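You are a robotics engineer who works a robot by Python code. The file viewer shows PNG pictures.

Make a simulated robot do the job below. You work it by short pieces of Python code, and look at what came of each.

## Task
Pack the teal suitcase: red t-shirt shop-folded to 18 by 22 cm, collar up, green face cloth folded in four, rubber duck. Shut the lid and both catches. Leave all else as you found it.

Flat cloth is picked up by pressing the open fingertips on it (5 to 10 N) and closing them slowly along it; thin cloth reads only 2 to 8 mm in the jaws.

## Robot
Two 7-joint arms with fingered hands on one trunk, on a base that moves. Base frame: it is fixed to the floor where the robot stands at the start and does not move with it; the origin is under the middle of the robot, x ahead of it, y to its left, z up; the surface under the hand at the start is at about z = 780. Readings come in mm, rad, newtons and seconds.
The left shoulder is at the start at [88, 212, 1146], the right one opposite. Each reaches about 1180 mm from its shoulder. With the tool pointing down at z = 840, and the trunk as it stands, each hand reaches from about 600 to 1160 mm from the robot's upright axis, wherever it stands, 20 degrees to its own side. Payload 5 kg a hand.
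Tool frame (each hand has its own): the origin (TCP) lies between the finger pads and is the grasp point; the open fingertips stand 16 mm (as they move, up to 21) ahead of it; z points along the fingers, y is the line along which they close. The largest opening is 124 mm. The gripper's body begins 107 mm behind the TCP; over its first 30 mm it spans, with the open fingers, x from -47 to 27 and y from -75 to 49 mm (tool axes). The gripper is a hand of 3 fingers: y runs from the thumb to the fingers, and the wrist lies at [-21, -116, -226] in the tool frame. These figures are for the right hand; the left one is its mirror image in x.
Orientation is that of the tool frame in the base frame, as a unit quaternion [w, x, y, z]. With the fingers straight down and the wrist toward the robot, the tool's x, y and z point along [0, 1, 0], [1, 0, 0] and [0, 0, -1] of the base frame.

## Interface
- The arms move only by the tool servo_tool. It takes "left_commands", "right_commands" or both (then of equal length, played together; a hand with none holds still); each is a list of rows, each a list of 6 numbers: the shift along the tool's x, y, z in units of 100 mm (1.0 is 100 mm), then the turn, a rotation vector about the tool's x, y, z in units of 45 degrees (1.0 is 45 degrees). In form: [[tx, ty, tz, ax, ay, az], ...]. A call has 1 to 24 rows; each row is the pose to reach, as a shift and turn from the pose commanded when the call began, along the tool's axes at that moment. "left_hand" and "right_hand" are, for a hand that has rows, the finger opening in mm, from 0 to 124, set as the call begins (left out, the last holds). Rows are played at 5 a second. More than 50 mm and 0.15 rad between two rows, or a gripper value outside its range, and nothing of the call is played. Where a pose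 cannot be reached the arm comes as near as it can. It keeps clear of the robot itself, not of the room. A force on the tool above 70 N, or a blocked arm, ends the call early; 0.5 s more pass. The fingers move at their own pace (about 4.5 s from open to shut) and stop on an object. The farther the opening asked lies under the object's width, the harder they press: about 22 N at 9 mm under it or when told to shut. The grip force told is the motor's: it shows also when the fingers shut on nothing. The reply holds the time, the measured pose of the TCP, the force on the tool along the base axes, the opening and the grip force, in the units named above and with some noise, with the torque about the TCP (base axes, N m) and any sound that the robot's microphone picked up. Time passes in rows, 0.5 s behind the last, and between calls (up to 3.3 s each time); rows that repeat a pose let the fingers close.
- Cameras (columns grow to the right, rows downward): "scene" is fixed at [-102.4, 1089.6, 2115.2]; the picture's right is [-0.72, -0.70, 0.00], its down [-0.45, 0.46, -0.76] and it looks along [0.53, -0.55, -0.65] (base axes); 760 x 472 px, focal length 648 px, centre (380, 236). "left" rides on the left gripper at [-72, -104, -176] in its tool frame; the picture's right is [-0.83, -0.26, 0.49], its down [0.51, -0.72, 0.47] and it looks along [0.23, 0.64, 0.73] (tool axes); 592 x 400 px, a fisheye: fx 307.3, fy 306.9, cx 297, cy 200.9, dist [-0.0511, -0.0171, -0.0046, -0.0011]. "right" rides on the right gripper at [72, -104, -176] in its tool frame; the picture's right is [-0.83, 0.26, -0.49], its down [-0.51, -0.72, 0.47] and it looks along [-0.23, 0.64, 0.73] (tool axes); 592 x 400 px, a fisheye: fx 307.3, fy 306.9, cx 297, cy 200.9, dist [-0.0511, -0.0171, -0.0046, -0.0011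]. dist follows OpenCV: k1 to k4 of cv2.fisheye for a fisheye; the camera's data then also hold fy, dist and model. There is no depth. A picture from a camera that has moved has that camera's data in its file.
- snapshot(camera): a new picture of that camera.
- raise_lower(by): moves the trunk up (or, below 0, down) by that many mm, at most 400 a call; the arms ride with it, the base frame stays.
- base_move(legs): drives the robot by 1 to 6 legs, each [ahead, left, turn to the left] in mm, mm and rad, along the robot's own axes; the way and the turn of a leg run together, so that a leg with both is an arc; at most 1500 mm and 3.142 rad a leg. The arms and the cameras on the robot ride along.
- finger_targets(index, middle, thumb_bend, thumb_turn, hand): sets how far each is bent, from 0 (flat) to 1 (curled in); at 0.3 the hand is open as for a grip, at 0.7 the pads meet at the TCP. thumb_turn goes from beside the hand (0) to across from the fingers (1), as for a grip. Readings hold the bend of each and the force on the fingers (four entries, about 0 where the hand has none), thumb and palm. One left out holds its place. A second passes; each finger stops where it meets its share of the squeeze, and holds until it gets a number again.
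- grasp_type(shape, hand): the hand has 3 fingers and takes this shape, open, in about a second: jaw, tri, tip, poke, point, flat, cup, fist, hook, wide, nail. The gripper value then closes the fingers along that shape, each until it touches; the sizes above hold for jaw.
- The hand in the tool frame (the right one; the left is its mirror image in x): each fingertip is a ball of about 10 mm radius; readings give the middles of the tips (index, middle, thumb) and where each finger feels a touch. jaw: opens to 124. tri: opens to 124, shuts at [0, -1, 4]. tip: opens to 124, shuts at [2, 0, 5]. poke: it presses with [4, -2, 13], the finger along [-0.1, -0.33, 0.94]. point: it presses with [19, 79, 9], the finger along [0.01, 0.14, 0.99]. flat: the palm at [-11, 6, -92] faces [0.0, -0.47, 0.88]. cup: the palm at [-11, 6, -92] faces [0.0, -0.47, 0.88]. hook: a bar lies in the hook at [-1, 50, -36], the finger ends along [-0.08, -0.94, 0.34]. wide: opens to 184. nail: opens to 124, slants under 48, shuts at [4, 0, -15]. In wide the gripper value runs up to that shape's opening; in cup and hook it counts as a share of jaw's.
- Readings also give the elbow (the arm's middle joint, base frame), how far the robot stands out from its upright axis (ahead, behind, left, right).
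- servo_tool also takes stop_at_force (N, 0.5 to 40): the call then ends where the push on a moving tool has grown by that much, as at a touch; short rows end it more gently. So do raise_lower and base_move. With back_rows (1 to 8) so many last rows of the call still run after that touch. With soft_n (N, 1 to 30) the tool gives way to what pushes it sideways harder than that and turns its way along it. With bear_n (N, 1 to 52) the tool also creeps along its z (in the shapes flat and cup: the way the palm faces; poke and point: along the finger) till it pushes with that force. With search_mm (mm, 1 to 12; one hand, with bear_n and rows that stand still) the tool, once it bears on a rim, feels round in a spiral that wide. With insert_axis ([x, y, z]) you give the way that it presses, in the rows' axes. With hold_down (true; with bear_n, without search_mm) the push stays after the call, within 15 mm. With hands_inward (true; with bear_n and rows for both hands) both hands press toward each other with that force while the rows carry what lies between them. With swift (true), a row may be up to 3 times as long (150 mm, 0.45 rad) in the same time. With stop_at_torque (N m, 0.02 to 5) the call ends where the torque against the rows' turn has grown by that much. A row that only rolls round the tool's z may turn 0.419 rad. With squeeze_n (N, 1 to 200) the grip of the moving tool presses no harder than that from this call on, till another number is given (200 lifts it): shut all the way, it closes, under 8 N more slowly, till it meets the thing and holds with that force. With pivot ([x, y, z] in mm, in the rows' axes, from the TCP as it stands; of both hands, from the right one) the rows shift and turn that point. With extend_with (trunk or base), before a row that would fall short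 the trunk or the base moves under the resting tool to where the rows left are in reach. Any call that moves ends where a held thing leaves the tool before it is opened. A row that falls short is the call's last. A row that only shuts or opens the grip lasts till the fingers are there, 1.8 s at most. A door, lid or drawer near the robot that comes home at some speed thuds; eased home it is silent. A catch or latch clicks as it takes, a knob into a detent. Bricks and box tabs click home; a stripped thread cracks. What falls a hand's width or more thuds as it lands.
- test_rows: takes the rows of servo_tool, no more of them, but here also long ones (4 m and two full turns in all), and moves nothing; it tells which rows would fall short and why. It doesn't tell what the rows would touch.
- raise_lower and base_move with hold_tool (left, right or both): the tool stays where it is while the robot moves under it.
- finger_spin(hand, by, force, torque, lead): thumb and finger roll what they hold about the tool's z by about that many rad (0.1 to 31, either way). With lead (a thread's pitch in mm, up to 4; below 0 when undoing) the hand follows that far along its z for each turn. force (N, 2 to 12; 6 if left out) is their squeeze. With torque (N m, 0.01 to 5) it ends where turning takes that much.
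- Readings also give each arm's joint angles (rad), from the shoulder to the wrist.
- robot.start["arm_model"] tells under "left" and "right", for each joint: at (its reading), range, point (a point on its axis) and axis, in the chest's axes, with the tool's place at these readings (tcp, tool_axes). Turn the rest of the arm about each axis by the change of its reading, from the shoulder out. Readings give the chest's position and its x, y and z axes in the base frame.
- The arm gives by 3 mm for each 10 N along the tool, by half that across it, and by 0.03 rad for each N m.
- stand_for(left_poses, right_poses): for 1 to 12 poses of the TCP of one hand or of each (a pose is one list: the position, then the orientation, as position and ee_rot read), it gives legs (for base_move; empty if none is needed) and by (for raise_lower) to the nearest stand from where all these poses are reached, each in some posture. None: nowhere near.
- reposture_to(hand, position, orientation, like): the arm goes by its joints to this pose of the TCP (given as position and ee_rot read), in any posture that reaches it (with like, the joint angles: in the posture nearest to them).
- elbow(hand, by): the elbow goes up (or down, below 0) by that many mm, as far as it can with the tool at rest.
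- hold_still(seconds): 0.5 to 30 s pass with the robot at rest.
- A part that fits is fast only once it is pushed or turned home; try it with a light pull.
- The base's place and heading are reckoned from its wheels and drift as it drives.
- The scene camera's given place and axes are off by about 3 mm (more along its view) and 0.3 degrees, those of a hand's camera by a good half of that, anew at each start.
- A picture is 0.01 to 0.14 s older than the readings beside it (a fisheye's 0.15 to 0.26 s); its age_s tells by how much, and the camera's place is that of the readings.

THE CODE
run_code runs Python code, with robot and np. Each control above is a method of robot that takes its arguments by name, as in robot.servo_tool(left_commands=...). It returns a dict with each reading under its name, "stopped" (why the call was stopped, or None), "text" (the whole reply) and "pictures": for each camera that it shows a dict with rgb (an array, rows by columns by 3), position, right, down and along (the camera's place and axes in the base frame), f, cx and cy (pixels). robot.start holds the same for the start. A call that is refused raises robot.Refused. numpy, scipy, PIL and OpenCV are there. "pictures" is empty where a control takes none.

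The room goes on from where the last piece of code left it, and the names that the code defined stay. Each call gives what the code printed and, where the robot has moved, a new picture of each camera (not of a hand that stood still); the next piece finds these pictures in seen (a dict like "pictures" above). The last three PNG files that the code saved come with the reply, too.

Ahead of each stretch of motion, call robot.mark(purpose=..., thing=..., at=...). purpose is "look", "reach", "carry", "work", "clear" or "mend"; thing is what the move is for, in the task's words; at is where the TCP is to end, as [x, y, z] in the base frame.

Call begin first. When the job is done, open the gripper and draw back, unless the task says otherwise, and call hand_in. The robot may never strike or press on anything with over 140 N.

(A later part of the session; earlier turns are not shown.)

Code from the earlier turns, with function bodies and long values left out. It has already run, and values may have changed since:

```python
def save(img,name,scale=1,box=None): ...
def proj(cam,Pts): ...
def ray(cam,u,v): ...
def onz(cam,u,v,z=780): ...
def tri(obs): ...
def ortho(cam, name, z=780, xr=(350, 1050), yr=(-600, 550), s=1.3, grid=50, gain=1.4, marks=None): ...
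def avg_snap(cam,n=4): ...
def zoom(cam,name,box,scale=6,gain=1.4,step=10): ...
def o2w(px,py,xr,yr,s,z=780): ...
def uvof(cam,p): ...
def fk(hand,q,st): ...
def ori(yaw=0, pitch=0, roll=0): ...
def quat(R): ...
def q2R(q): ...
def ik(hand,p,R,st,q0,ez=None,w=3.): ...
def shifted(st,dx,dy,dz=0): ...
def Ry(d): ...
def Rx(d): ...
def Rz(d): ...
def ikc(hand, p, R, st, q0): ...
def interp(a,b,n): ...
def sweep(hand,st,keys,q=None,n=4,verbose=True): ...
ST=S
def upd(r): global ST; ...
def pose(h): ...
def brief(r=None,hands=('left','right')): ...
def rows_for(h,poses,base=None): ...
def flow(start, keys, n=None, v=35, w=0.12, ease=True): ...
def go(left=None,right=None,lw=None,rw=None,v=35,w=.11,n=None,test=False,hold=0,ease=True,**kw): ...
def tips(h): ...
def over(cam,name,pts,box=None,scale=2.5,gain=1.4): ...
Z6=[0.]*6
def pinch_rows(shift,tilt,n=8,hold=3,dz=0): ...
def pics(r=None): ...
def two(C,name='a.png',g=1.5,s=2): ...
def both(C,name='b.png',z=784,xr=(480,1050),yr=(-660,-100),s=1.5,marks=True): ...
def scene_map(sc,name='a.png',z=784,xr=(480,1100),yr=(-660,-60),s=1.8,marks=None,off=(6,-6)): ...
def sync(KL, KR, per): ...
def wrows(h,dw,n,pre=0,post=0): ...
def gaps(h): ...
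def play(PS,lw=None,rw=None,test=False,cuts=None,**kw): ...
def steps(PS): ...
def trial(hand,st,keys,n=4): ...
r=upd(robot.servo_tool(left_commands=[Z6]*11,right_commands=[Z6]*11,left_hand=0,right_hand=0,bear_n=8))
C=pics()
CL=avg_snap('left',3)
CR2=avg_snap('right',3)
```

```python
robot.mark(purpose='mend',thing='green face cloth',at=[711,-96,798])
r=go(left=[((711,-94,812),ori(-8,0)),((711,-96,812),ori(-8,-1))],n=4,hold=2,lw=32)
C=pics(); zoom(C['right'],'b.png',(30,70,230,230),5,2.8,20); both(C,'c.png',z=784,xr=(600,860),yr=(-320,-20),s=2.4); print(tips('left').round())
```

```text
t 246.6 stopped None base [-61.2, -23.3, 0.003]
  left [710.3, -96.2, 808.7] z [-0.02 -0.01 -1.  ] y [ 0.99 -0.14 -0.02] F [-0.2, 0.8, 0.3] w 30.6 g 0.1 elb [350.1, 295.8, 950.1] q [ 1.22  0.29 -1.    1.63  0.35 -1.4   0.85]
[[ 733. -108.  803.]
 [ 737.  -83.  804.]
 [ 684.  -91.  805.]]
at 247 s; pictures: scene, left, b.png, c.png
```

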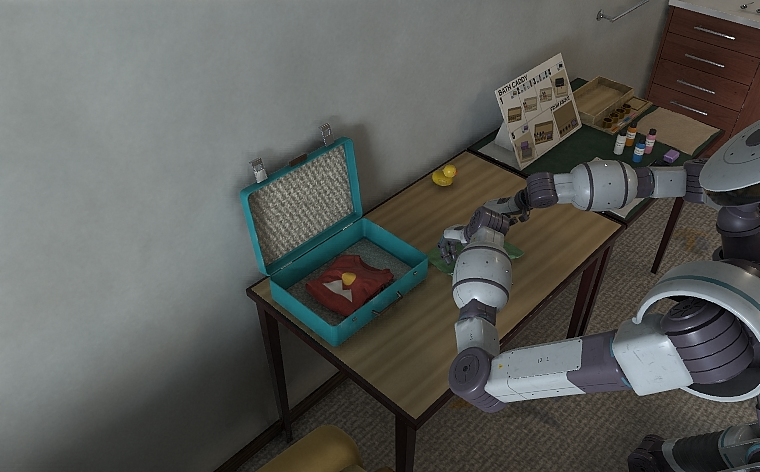

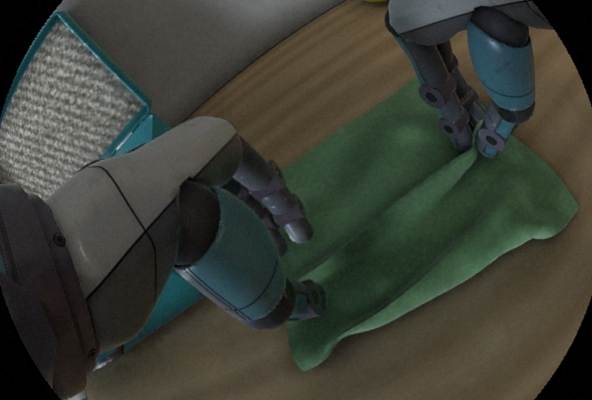

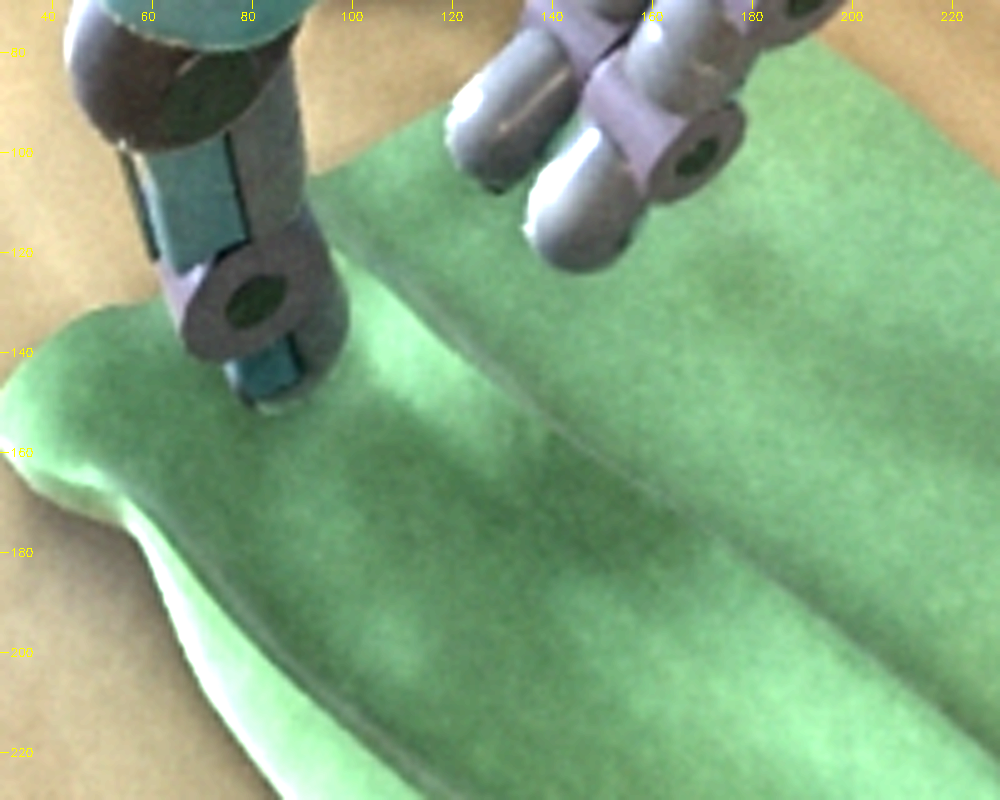

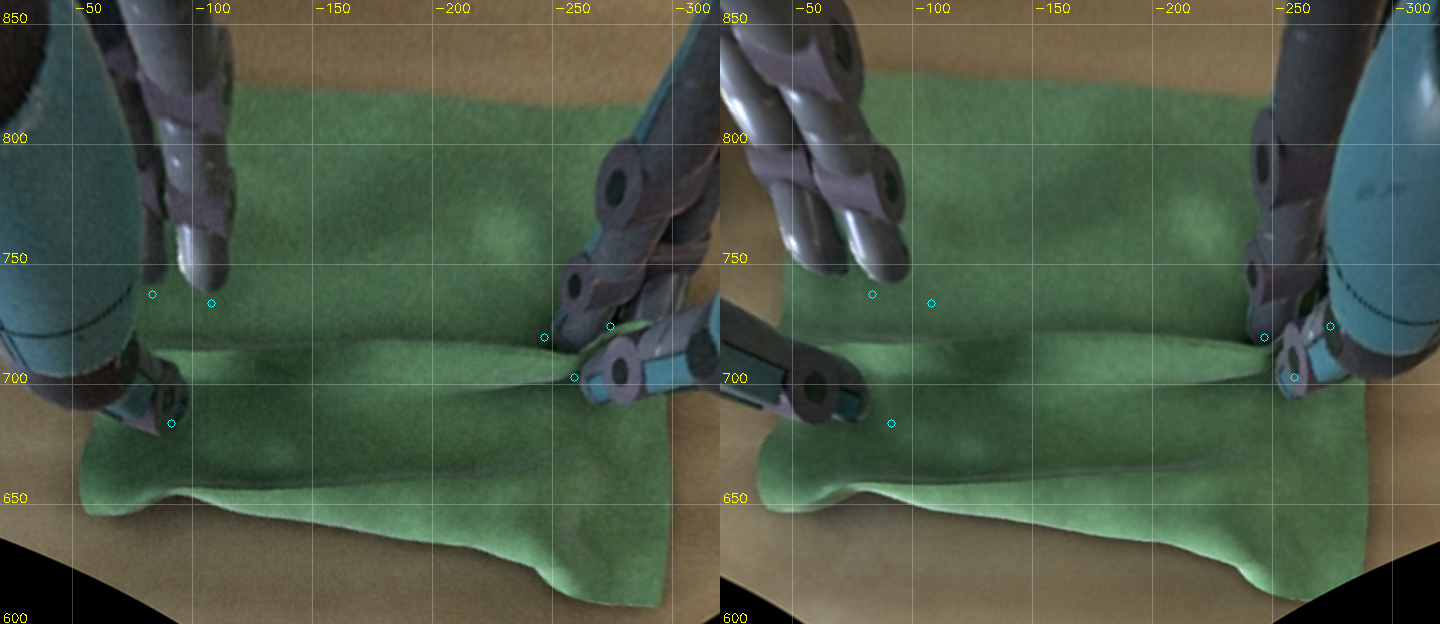

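```python
r=go(left=[((709,-97,800),ori(-8,-0.5))],n=2,lw=38)
r=upd(robot.servo_tool(left_commands=[Z6]*4,bear_n=8)); brief(r,('left',)); print(tips('left').round(),ST.get('left_touch'))
r=upd(robot.servo_tool(left_commands=[[0,0,0,-0.02*min(1,i/4),0,0] for i in range(9)],left_hand=0,bear_n=8)); brief(r); print(gaps('left'),gaps('right'),ST['left_fingertips'])
C=pics(); zoom(C['right'],'b.png',(30,70,230,230),5,2.8,20); both(C,'c.png',z=784,xr=(600,860),yr=(-320,-20),s=2.4)
```

```text
t 247.3 stopped None base [-61.2, -23.3, 0.003]
  left [709.0, -96.7, 800.1] z [-0.02  0.01 -1.  ] y [ 0.99 -0.13 -0.02] F [0.1, 1.0, 2.2] w 38.2 g 0.0 elb [349.0, 293.8, 946.9] q [ 1.21  0.29 -1.01  1.62  0.33 -1.4   0.86]
t 248.6 stopped None base [-61.2, -23.3, 0.003]
  left [709.2, -96.9, 798.8] z [-0.02  0.01 -1.  ] y [ 0.99 -0.13 -0.02] F [-0.7, 1.3, 7.8] w 37.2 g 0.1 elb [349.1, 292.0, 946.9] q [ 1.21  0.28 -1.01  1.61  0.33 -1.4   0.86]
[[ 736. -108.  793.]
 [ 740.  -84.  793.]
 [ 679.  -93.  796.]] [[-10.0, 12.8, 15.8], None, None]
t 252.0 stopped None base [-61.2, -23.3, 0.003]
  left [708.4, -97.8, 799.5] z [ 0.  0. -1.] y [ 0.99 -0.13  0.  ] F [-1.7, -1.4, 7.9] w 0.0 g 22.0 elb [345.9, 295.0, 945.0] q [ 1.2   0.29 -1.01  1.63  0.31 -1.38  0.87]
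  right [714.9, -259.2, 800.8] z [ 0.03  0.01 -1.  ] y [0.99 0.14 0.03] F [0.5, -0.4, 8.4] w 0.0 g 22.1 elb [267.0, -587.9, 1066.1] q [ 1.3   0.89 -1.14  1.76  0.66 -1.    0.81]
[3.8 5.2] [2.8 8.2] [[-8.0, 4.7, 4.7], [15.1, 4.4, 4.0], [2.0, -14.7, 4.4]]
at 252 s; pictures: scene, left, b.png, c.png
```

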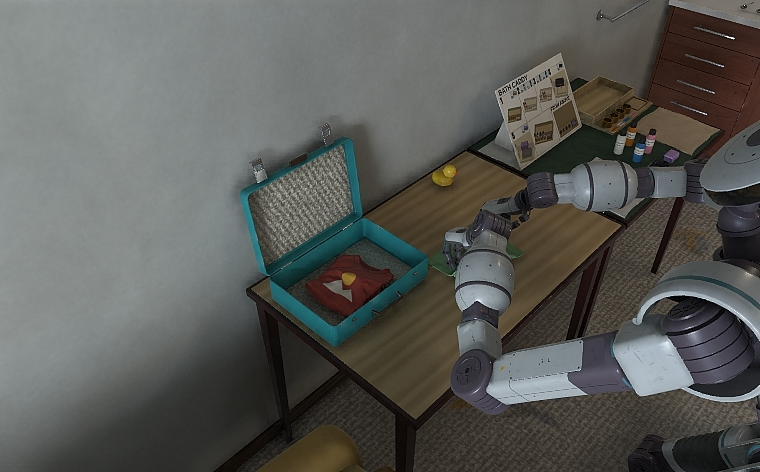

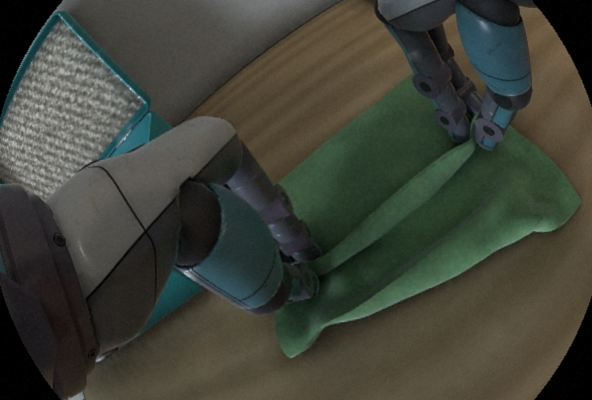

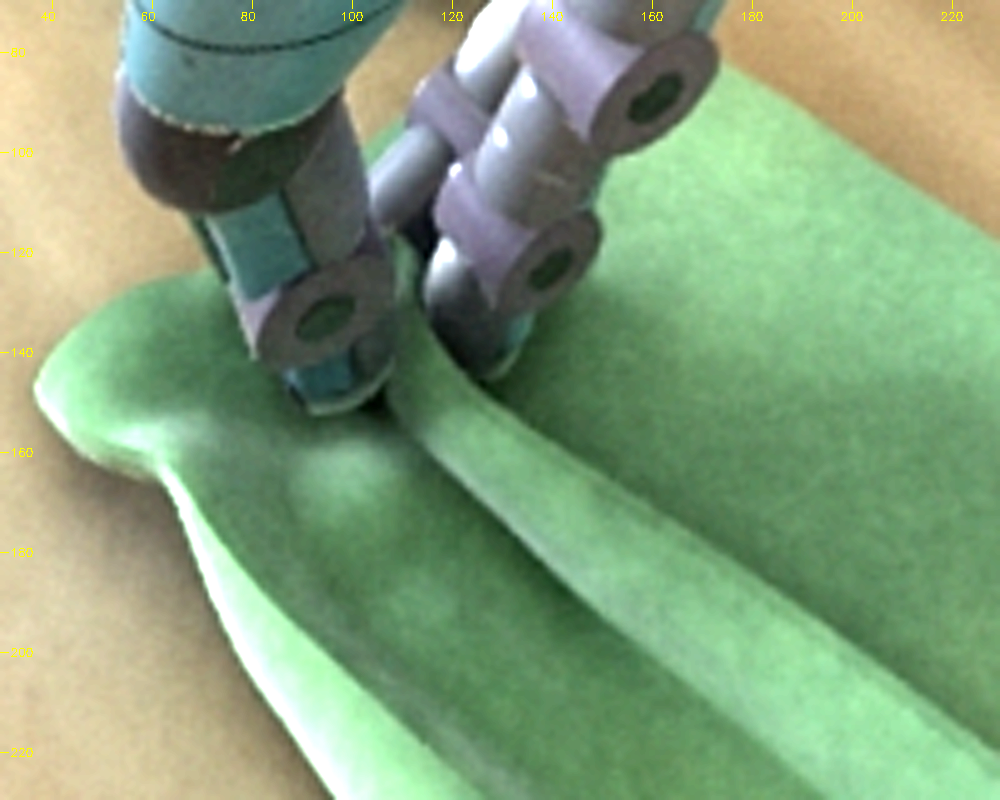

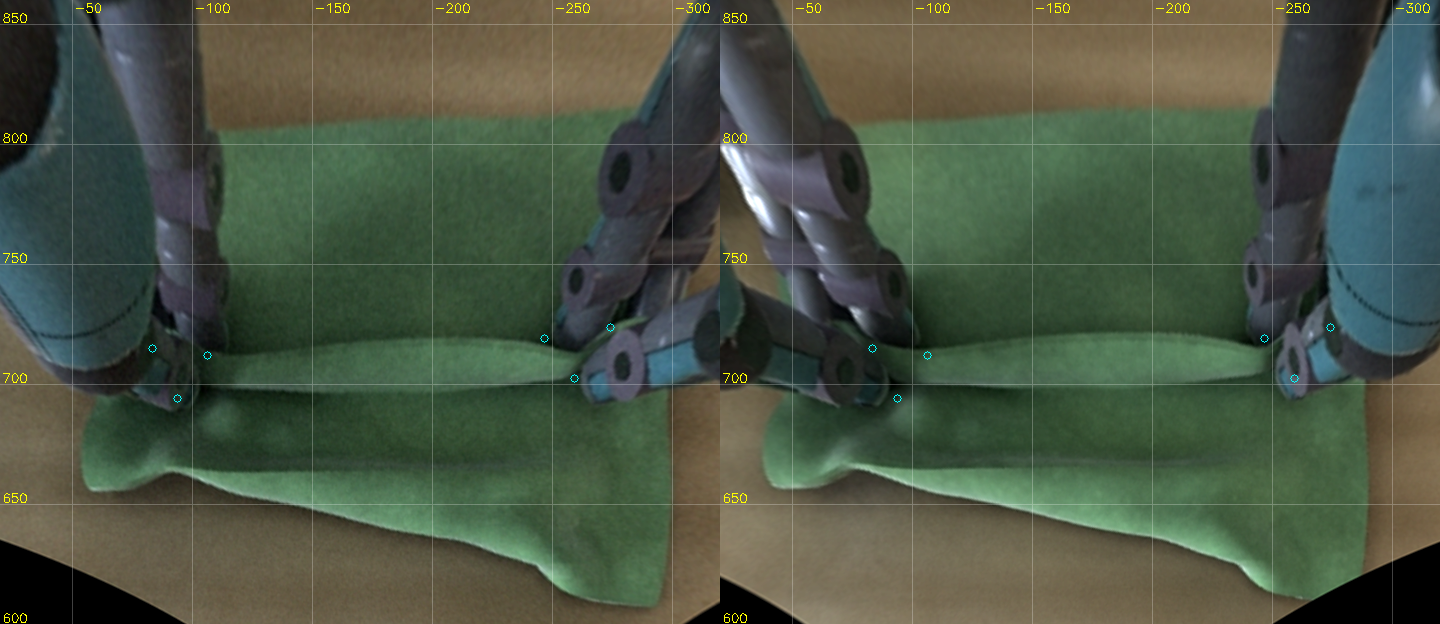

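```python
robot.mark(purpose='work',thing='green face cloth',at=[770,-97,915])
KL=[((715,-97,835),ori(-8,0)),((745,-97,880),ori(-8,3)),((770,-97,915),ori(-8,10))]
KR=[((720,-260,836),ori(8,2)),((747,-260,881),ori(8,4)),((772,-260,916),ori(8,10))]
PS=sync(KL,KR,[3,3,3]); r=play(PS); print(gaps('left'),gaps('right'))
C=pics(); two(C,'a.png',2.0)
```

```text
t 254.3 stopped None base [-61.2, -23.3, 0.003]
  left [771.2, -96.6, 910.2] z [ 0.17 -0.02 -0.98] y [ 0.98 -0.14  0.17] F [0.3, 0.5, -0.4] w 0.0 g 22.1 elb [379.1, 292.9, 983.1] q [ 1.31  0.28 -0.96  1.65  0.28 -1.36  0.84]
  right [772.6, -260.3, 910.3] z [ 0.17  0.02 -0.98] y [0.97 0.14 0.17] F [-0.2, 0.2, -0.5] w 0.0 g 21.3 elb [286.0, -588.9, 1094.0] q [ 1.4   0.89 -1.08  1.78  0.66 -1.    0.78]
[3.8 5. ] [3.4 8.2]
at 255 s; pictures: scene, right, left, a.png
```

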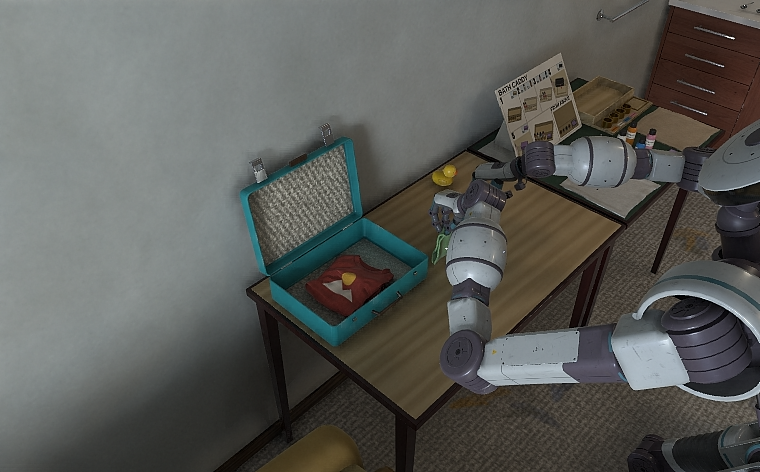

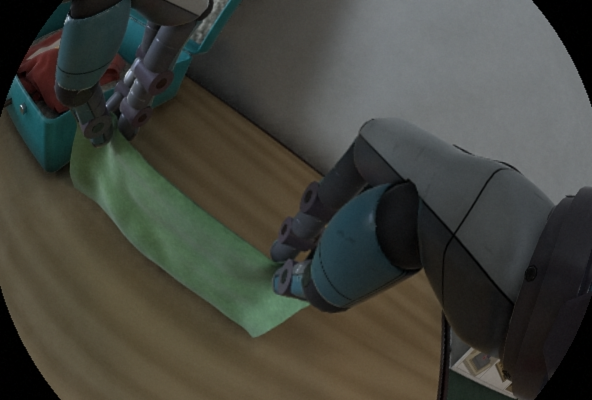

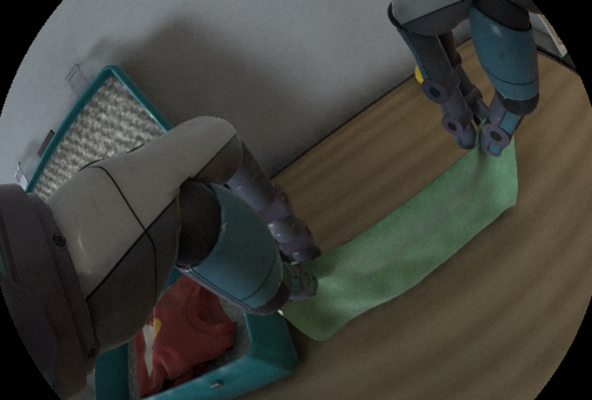

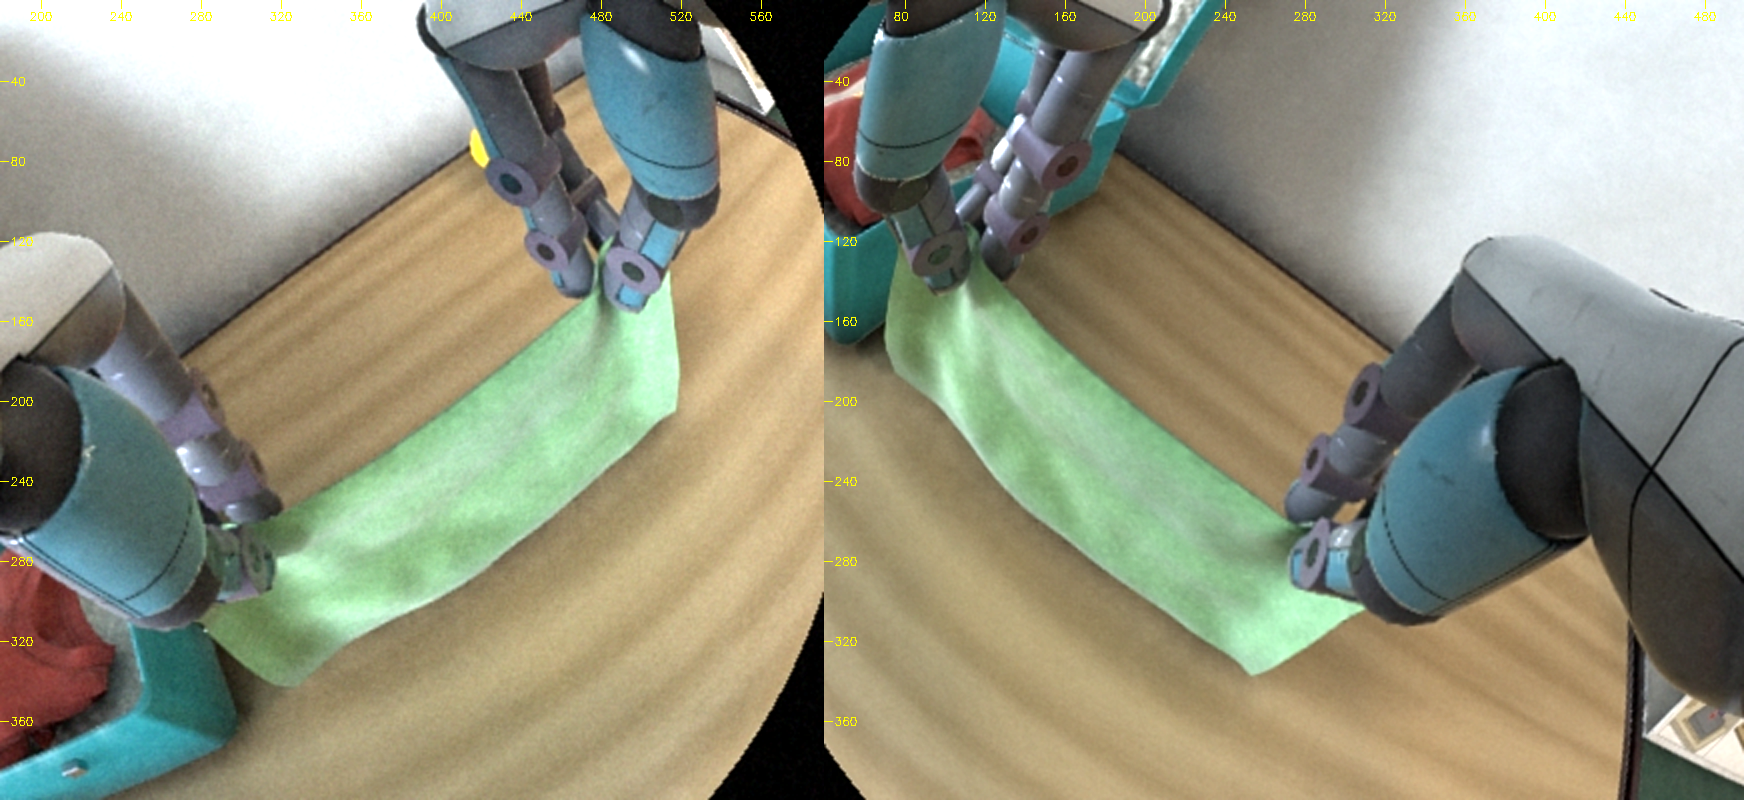

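```python
sc=robot.snapshot(camera='scene')['pictures']['scene']
zoom(sc,'a.png',(420,215,470,275),14,1.8,10)
print('right corner',tri([(C['left'],517,205),(C['right'],253,337)]))
print('left corner',tri([(C['left'],323,342),(C['right'],75,186)]))
print('mid',tri([(C['left'],352,319),(C['right'],96,203)]))
```

```text
right corner (array([ 737.3, -274.1,  838.4]), array([1.8, 1.8]))
left corner (array([749.8, -64.4, 830.4]), array([1.3, 1.3]))
mid (array([ 747. , -100.2,  843.6]), array([0.5, 0.5]))
at 258 s; pictures: a.png
```

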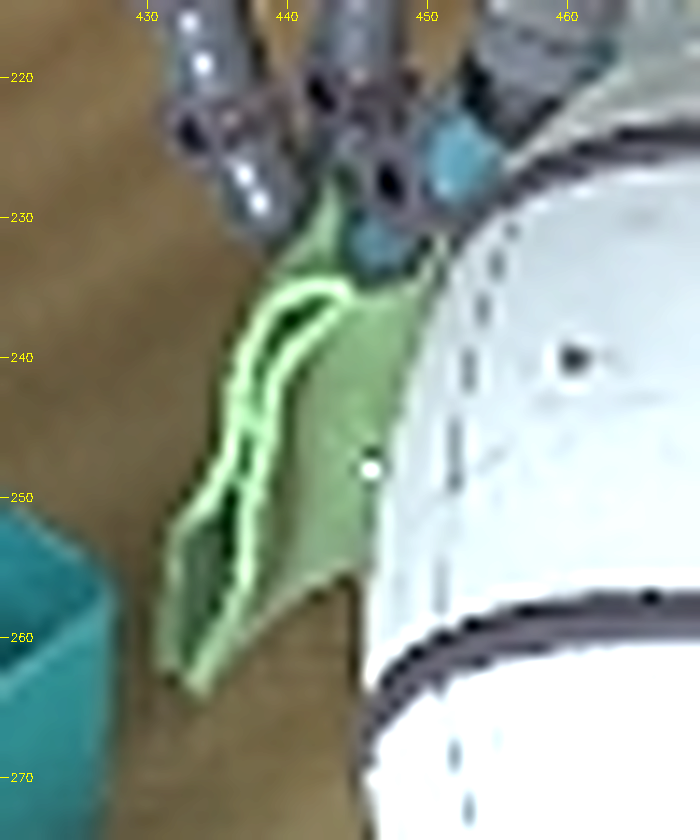

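```python
robot.mark(purpose='work',thing='green face cloth',at=[635,-97,812])
KL=[((752,-97,895),ori(-8,20)),((712,-97,873),ori(-8,28)),((670,-97,840),ori(-8,32)),((635,-97,815),ori(-8,32))]
KR=[((754,-260,896),ori(8,20)),((715,-260,874),ori(8,28)),((673,-260,841),ori(8,32)),((638,-260,817),ori(8,32))]
PS=sync(KL,KR,[3,4,4,4]); steps(PS); r=play(PS); print(gaps('left'),gaps('right'),tips('left').round(),tips('right').round())
C=pics(); both(C,'c.png',z=786,xr=(560,840),yr=(-330,-20),s=2.3)
```

```text
left 15 max step 14 mm 0.058 rad
right 15 max step 14 mm 0.058 rad
t 262.5 stopped None base [-61.2, -23.3, 0.003]
  left [635.0, -96.5, 816.2] z [ 0.53 -0.07 -0.85] y [ 0.84 -0.12  0.53] F [0.2, 0.5, 0.3] w 0.0 g 21.9 elb [240.8, 353.9, 882.0] q [ 0.95  0.42 -1.11  1.96 -0.41 -1.19  1.16]
  right [637.6, -259.9, 817.7] z [ 0.52  0.07 -0.85] y [0.84 0.12 0.53] F [-0.6, -0.2, -0.4] w 0.0 g 22.3 elb [130.9, -633.0, 1025.0] q [ 0.82  1.03 -0.92  2.08 -0.26 -0.77  1.36]
[3.5 4.6] [2.8 7.4] [[ 640. -105.  815.]
 [ 644.  -81.  814.]
 [ 626.  -92.  806.]] [[ 645. -248.  816.]
 [ 647. -275.  817.]
 [ 630. -260.  807.]]
at 263 s; pictures: scene, right, left, c.png
```

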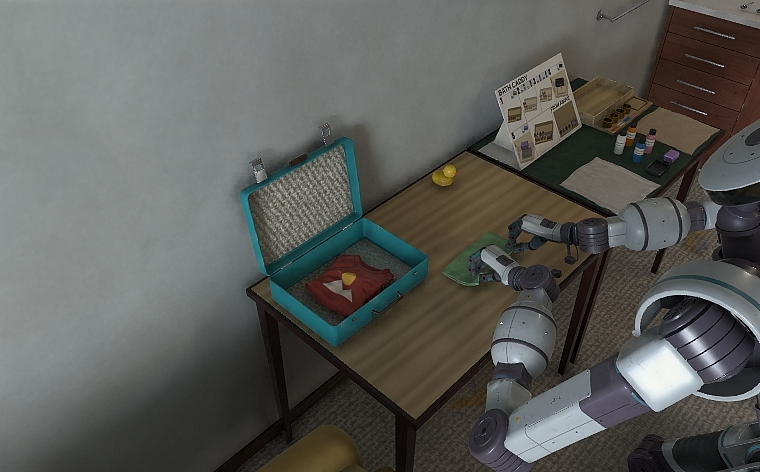

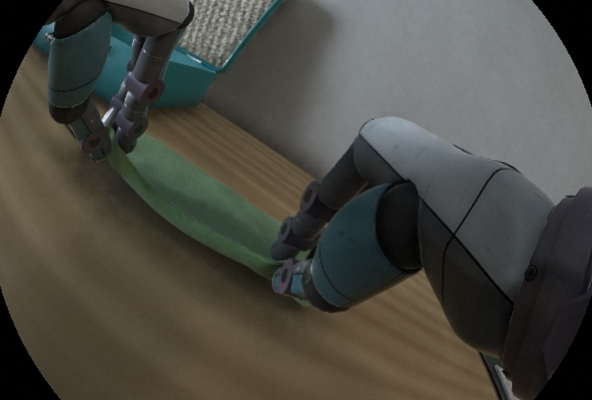

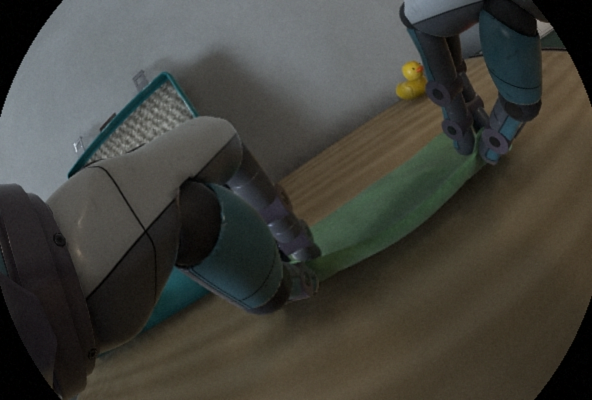

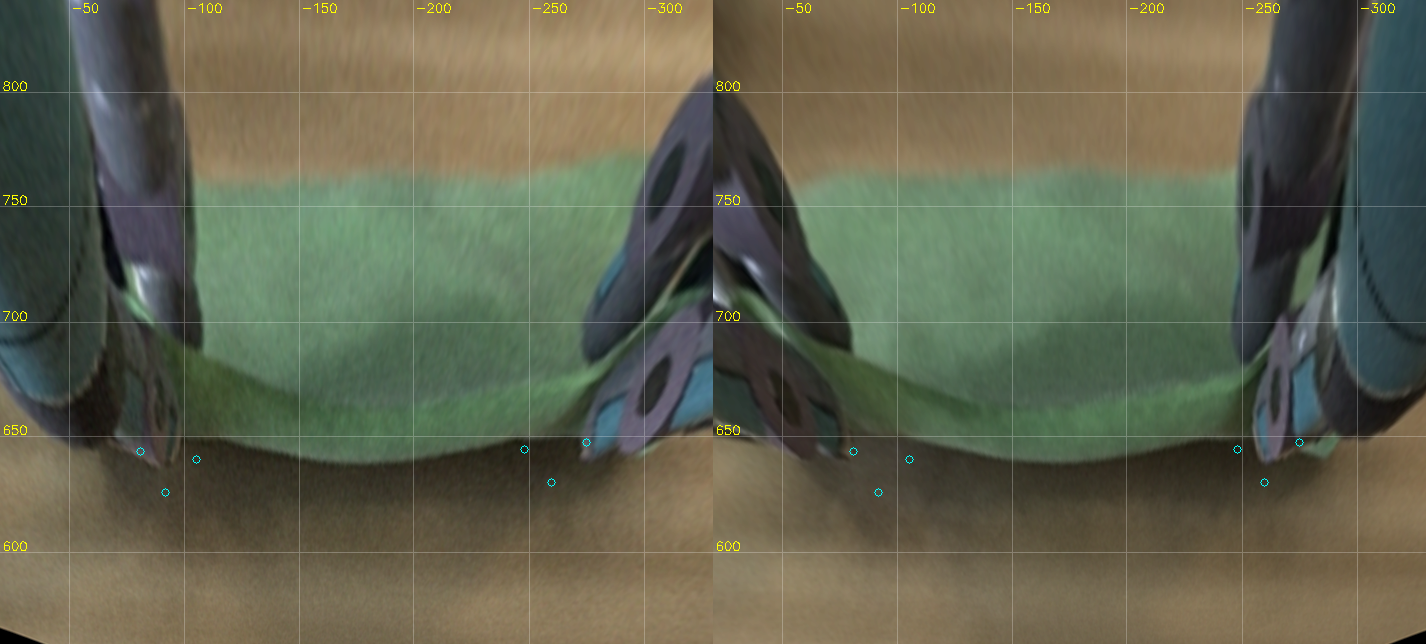

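```python
robot.mark(purpose='clear',thing='green face cloth',at=[610,-97,840])
KL=[((627,-96,820),ori(-8,28)),((608,-97,836),ori(-10,22)),((635,-125,872),ori(-42,8)),((692,-165,872),ori(-90,2))]
KR=[((630,-260,822),ori(8,28)),((611,-264,838),ori(8,22)),((660,-335,895),ori(4,18)),((770,-400,940),ori(0,15))]
PS=sync(KL,KR,[6,3,5,7]); steps(PS); t=play(PS,test=True)
if t.startswith('every'):
    r=play(PS,lw=44,rw=60)
    C=pics(); ortho(C['left'],'c.png',z=786,xr=(580,820),yr=(-340,-20),s=3,gain=1.8,marks=list(tips('left')))
    sc=avg_snap('scene',3); zoom(sc,'a.png',(425,150,535,300),6,1.6,10)
```

```text
left 21 max step 13 mm 0.122 rad
right 21 max step 25 mm 0.035 rad
21 every row is in reach
left fingertips at the last pose, as now bent (base frame): [[684.0, -170.0, 867.0], [708.0, -171.0, 867.0], [695.0, -152.0, 867.0]]
right fingertips at the last pose, as now bent (base frame): [[778.0, -389.0, 936.0], [777.0, -416.0, 936.0], [759.0, -399.0, 933.0]]
t 268.7 stopped None base [-61.2, -23.3, 0.003]
  left [692.1, -165.7, 871.5] z [-0.   -0.03 -1.  ] y [-0.   -1.    0.03] F [-0.6, 0.6, 0.3] w 43.5 g 0.0 elb [428.0, 293.9, 1065.1] q [ 1.52  0.29 -1.19  1.35  1.5  -1.13 -0.71]
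  right [770.0, -399.8, 939.2] z [ 0.26  0.   -0.97] y [ 0.97 -0.    0.26] F [-0.5, -0.4, -0.3] w 59.5 g 0.1 elb [216.9, -644.1, 1120.9] q [ 1.3   1.08 -0.96  1.78  0.66 -0.9   0.81]
at 269 s; pictures: scene, right, left, c.png, a.png
```

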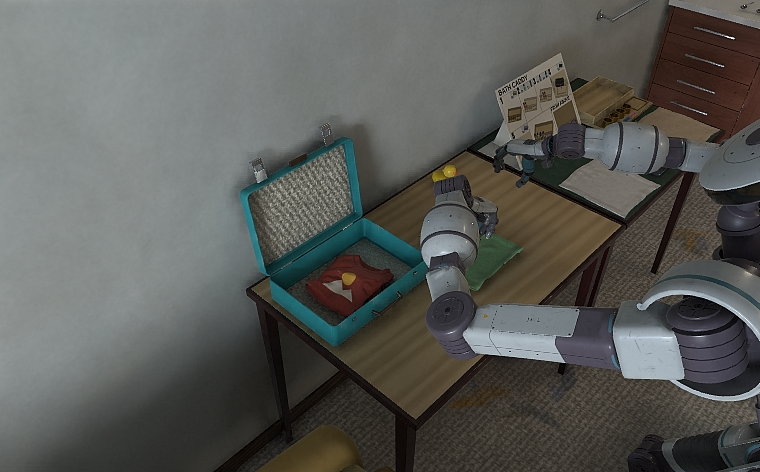

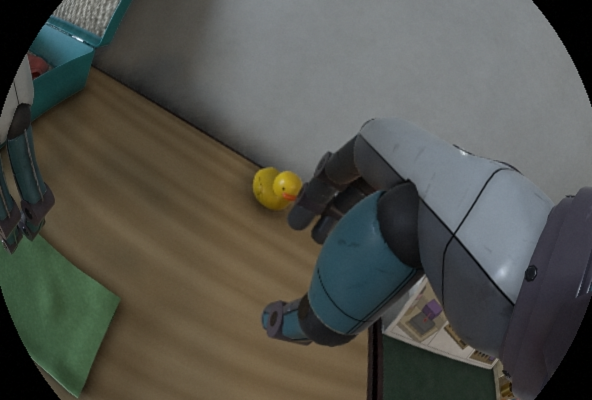

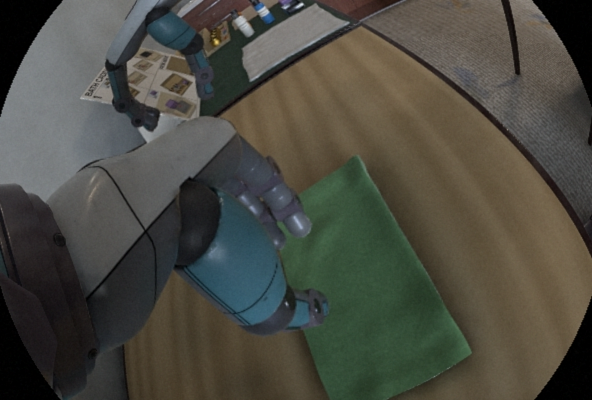

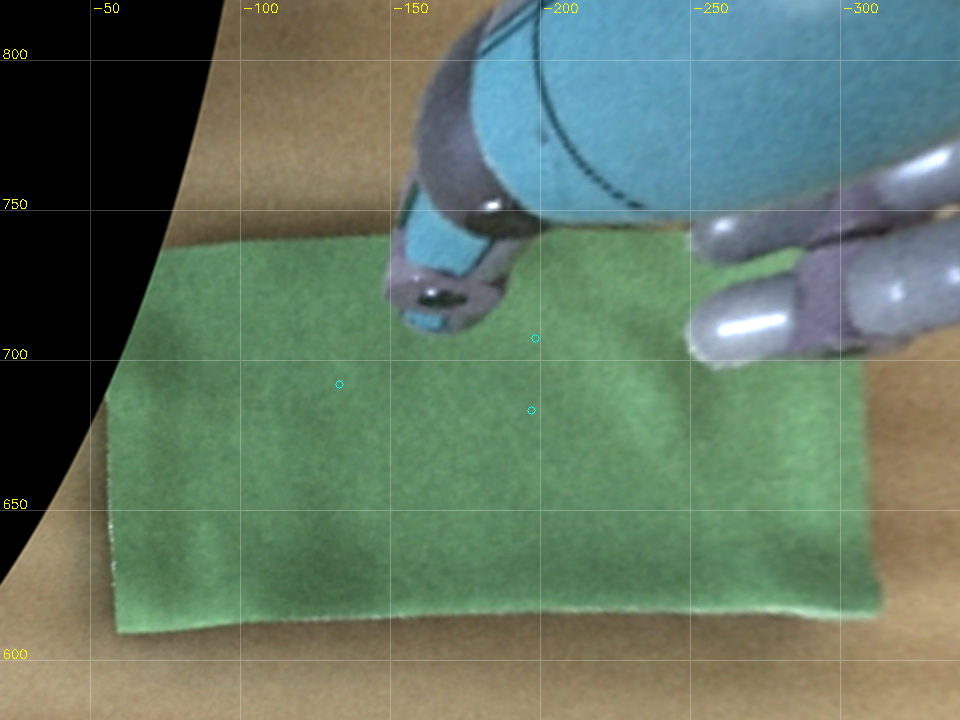

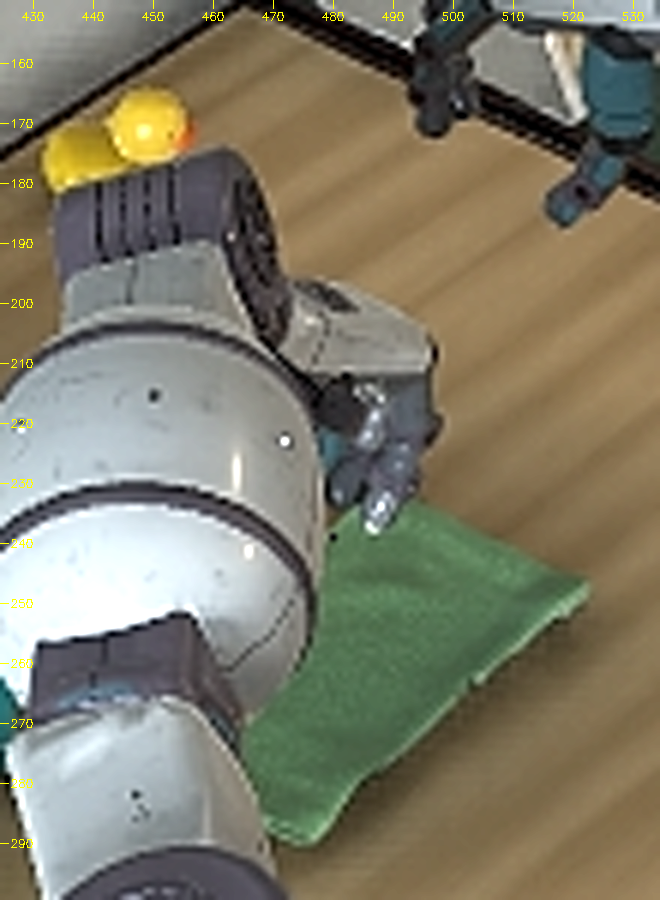

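```python
robot.mark(purpose='reach',thing='green face cloth',at=[676,-181,800])
r=go(left=[((679,-178,835),ori(-87,1)),((676,-181,805),ori(-87,1))],n=5,lw=48)
r=upd(robot.servo_tool(left_commands=[Z6]*5,bear_n=8)); brief(r,('left',)); print(tips('left').round(1))
r=upd(robot.servo_tool(left_commands=[Z6]*11,left_hand=0,bear_n=8)); brief(r,('left',)); print(gaps('left'),ST['left_fingertips'])
C=pics(); zoom(C['left'],'a.png',(230,130,592,400),3,2.0,20); ortho(C['left'],'c.png',z=787,xr=(580,820),yr=(-340,-20),s=3,gain=1.8,marks=list(tips('left')))
```

```text
t 270.8 stopped None base [-61.2, -23.3, 0.003]
  left [676.4, -181.1, 805.4] z [ 0.   -0.02 -1.  ] y [ 0.05 -1.    0.02] F [-0.6, 0.2, 0.3] w 46.5 g 0.0 elb [415.1, 288.0, 1035.0] q [ 1.46  0.28 -1.24  1.35  1.42 -1.04 -0.66]
t 272.0 stopped None base [-61.2, -23.3, 0.003]
  left [676.6, -181.6, 800.2] z [ 0.01 -0.02 -1.  ] y [ 0.05 -1.    0.02] F [-0.3, 0.2, 6.9] w 48.3 g 0.2 elb [414.0, 286.1, 1031.9] q [ 1.46  0.28 -1.24  1.34  1.41 -1.03 -0.66]
[[ 668.8 -214.7  795.9]
 [ 693.  -214.   796.5]
 [ 674.7 -147.4  796. ]]
t 276.6 stopped None base [-61.2, -23.3, 0.003]
  left [676.3, -181.4, 800.7] z [ 0.   -0.02 -1.  ] y [ 0.05 -1.    0.02] F [-0.2, 1.1, 7.9] w 0.0 g 21.8 elb [415.0, 285.1, 1033.0] q [ 1.46  0.27 -1.25  1.34  1.41 -1.04 -0.66]
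[4.2 9.1] [[-9.0, 1.1, 5.5], [15.0, 3.9, 5.5], [0.5, -18.9, 4.1]]
at 277 s; pictures: scene, left, a.png, c.png
```

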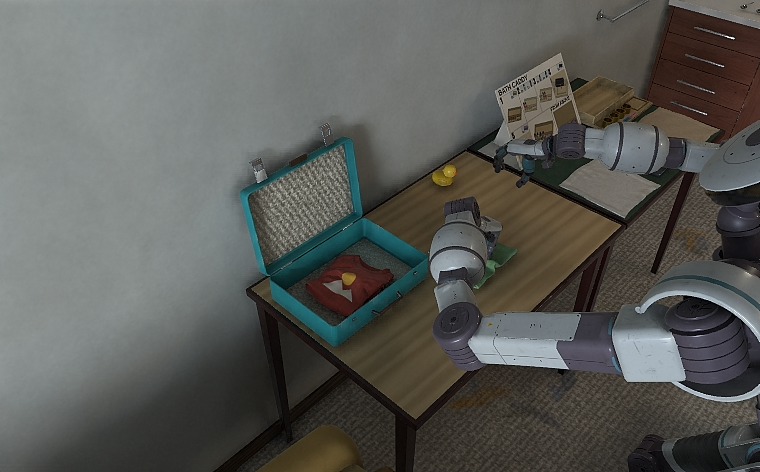

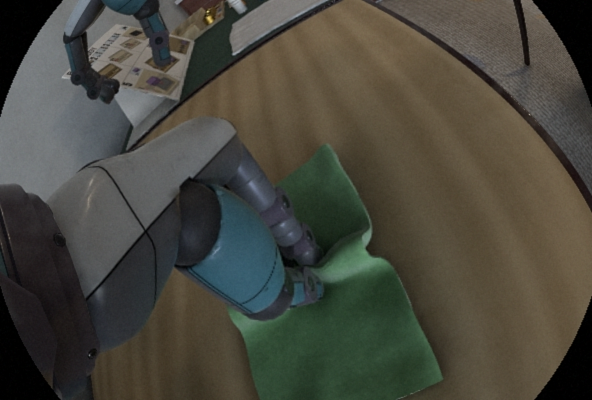

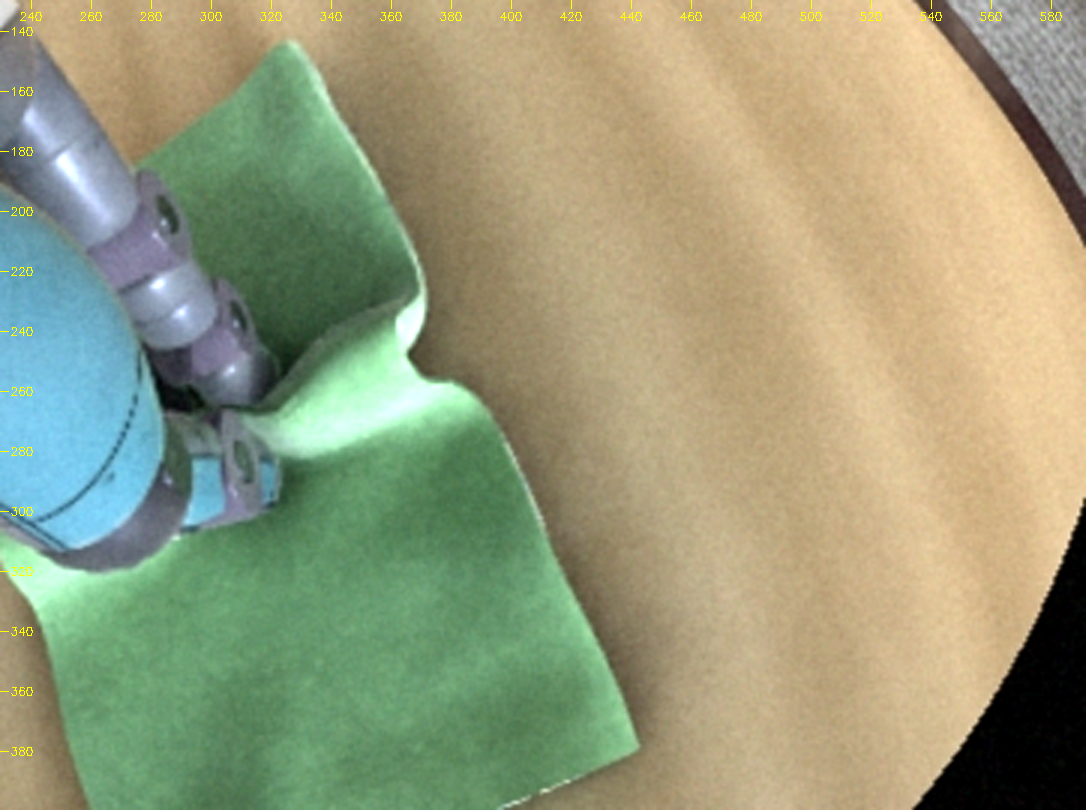

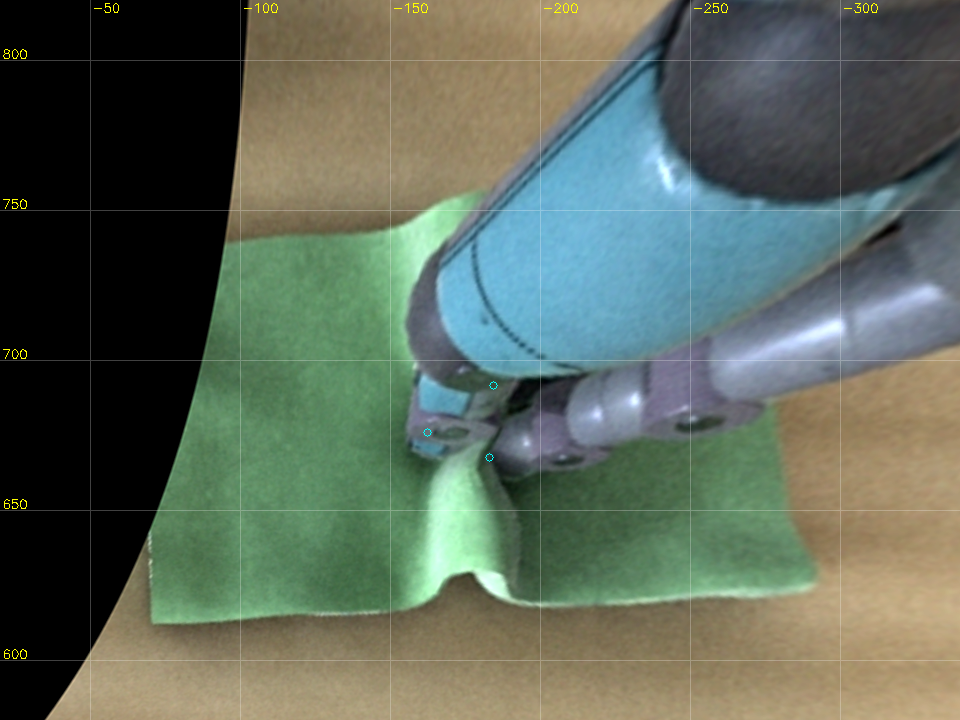

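```python
robot.mark(purpose='carry',thing='green face cloth',at=[881,272,842])
KL=[((677,-180,835),ori(-87,1)),((685,-165,915),ori(-88,0)),((710,-90,990),ori(-90,0))]
PS=sync(KL,None,[3,4,5]); r=play(PS); print(gaps('left'))
if ST['left_gripper_force']>15 and min(gaps('left'))>0:
    r=upd(robot.base_move(legs=[[160,0,0]])); brief(r); print(gaps('left'))
C=pics(); two(C,'a.png',2.0)
```

```text
t 279.6 stopped None base [-61.2, -23.3, 0.003]
  left [709.4, -89.4, 986.3] z [ 0. -0. -1.] y [ 0.01 -1.    0.  ] F [-0.4, 0.2, -0.2] w 0.0 g 21.9 elb [434.9, 346.1, 1122.0] q [ 1.64  0.4  -1.12  1.43  1.59 -1.29 -0.68]
[4.2 9.1]
t 281.8 stopped None base [101.7, -24.2, -0.002]
  left [868.2, -89.0, 986.9] z [ 0. -0. -1.] y [ 0. -1.  0.] F [-0.8, 0.6, 0.3] w 0.0 g 21.9 elb [595.1, 346.1, 1122.1] q [ 1.64  0.4  -1.12  1.43  1.59 -1.29 -0.68]
  right [928.6, -400.2, 939.6] z [ 0.26  0.   -0.97] y [ 0.97 -0.    0.26] F [-0.2, -0.5, 0.0] w 59.5 g 0.1 elb [375.9, -643.0, 1120.0] q [ 1.3   1.08 -0.96  1.78  0.66 -0.9   0.81]
[4.2 9.1]
at 282 s; pictures: scene, right, left, a.png
```

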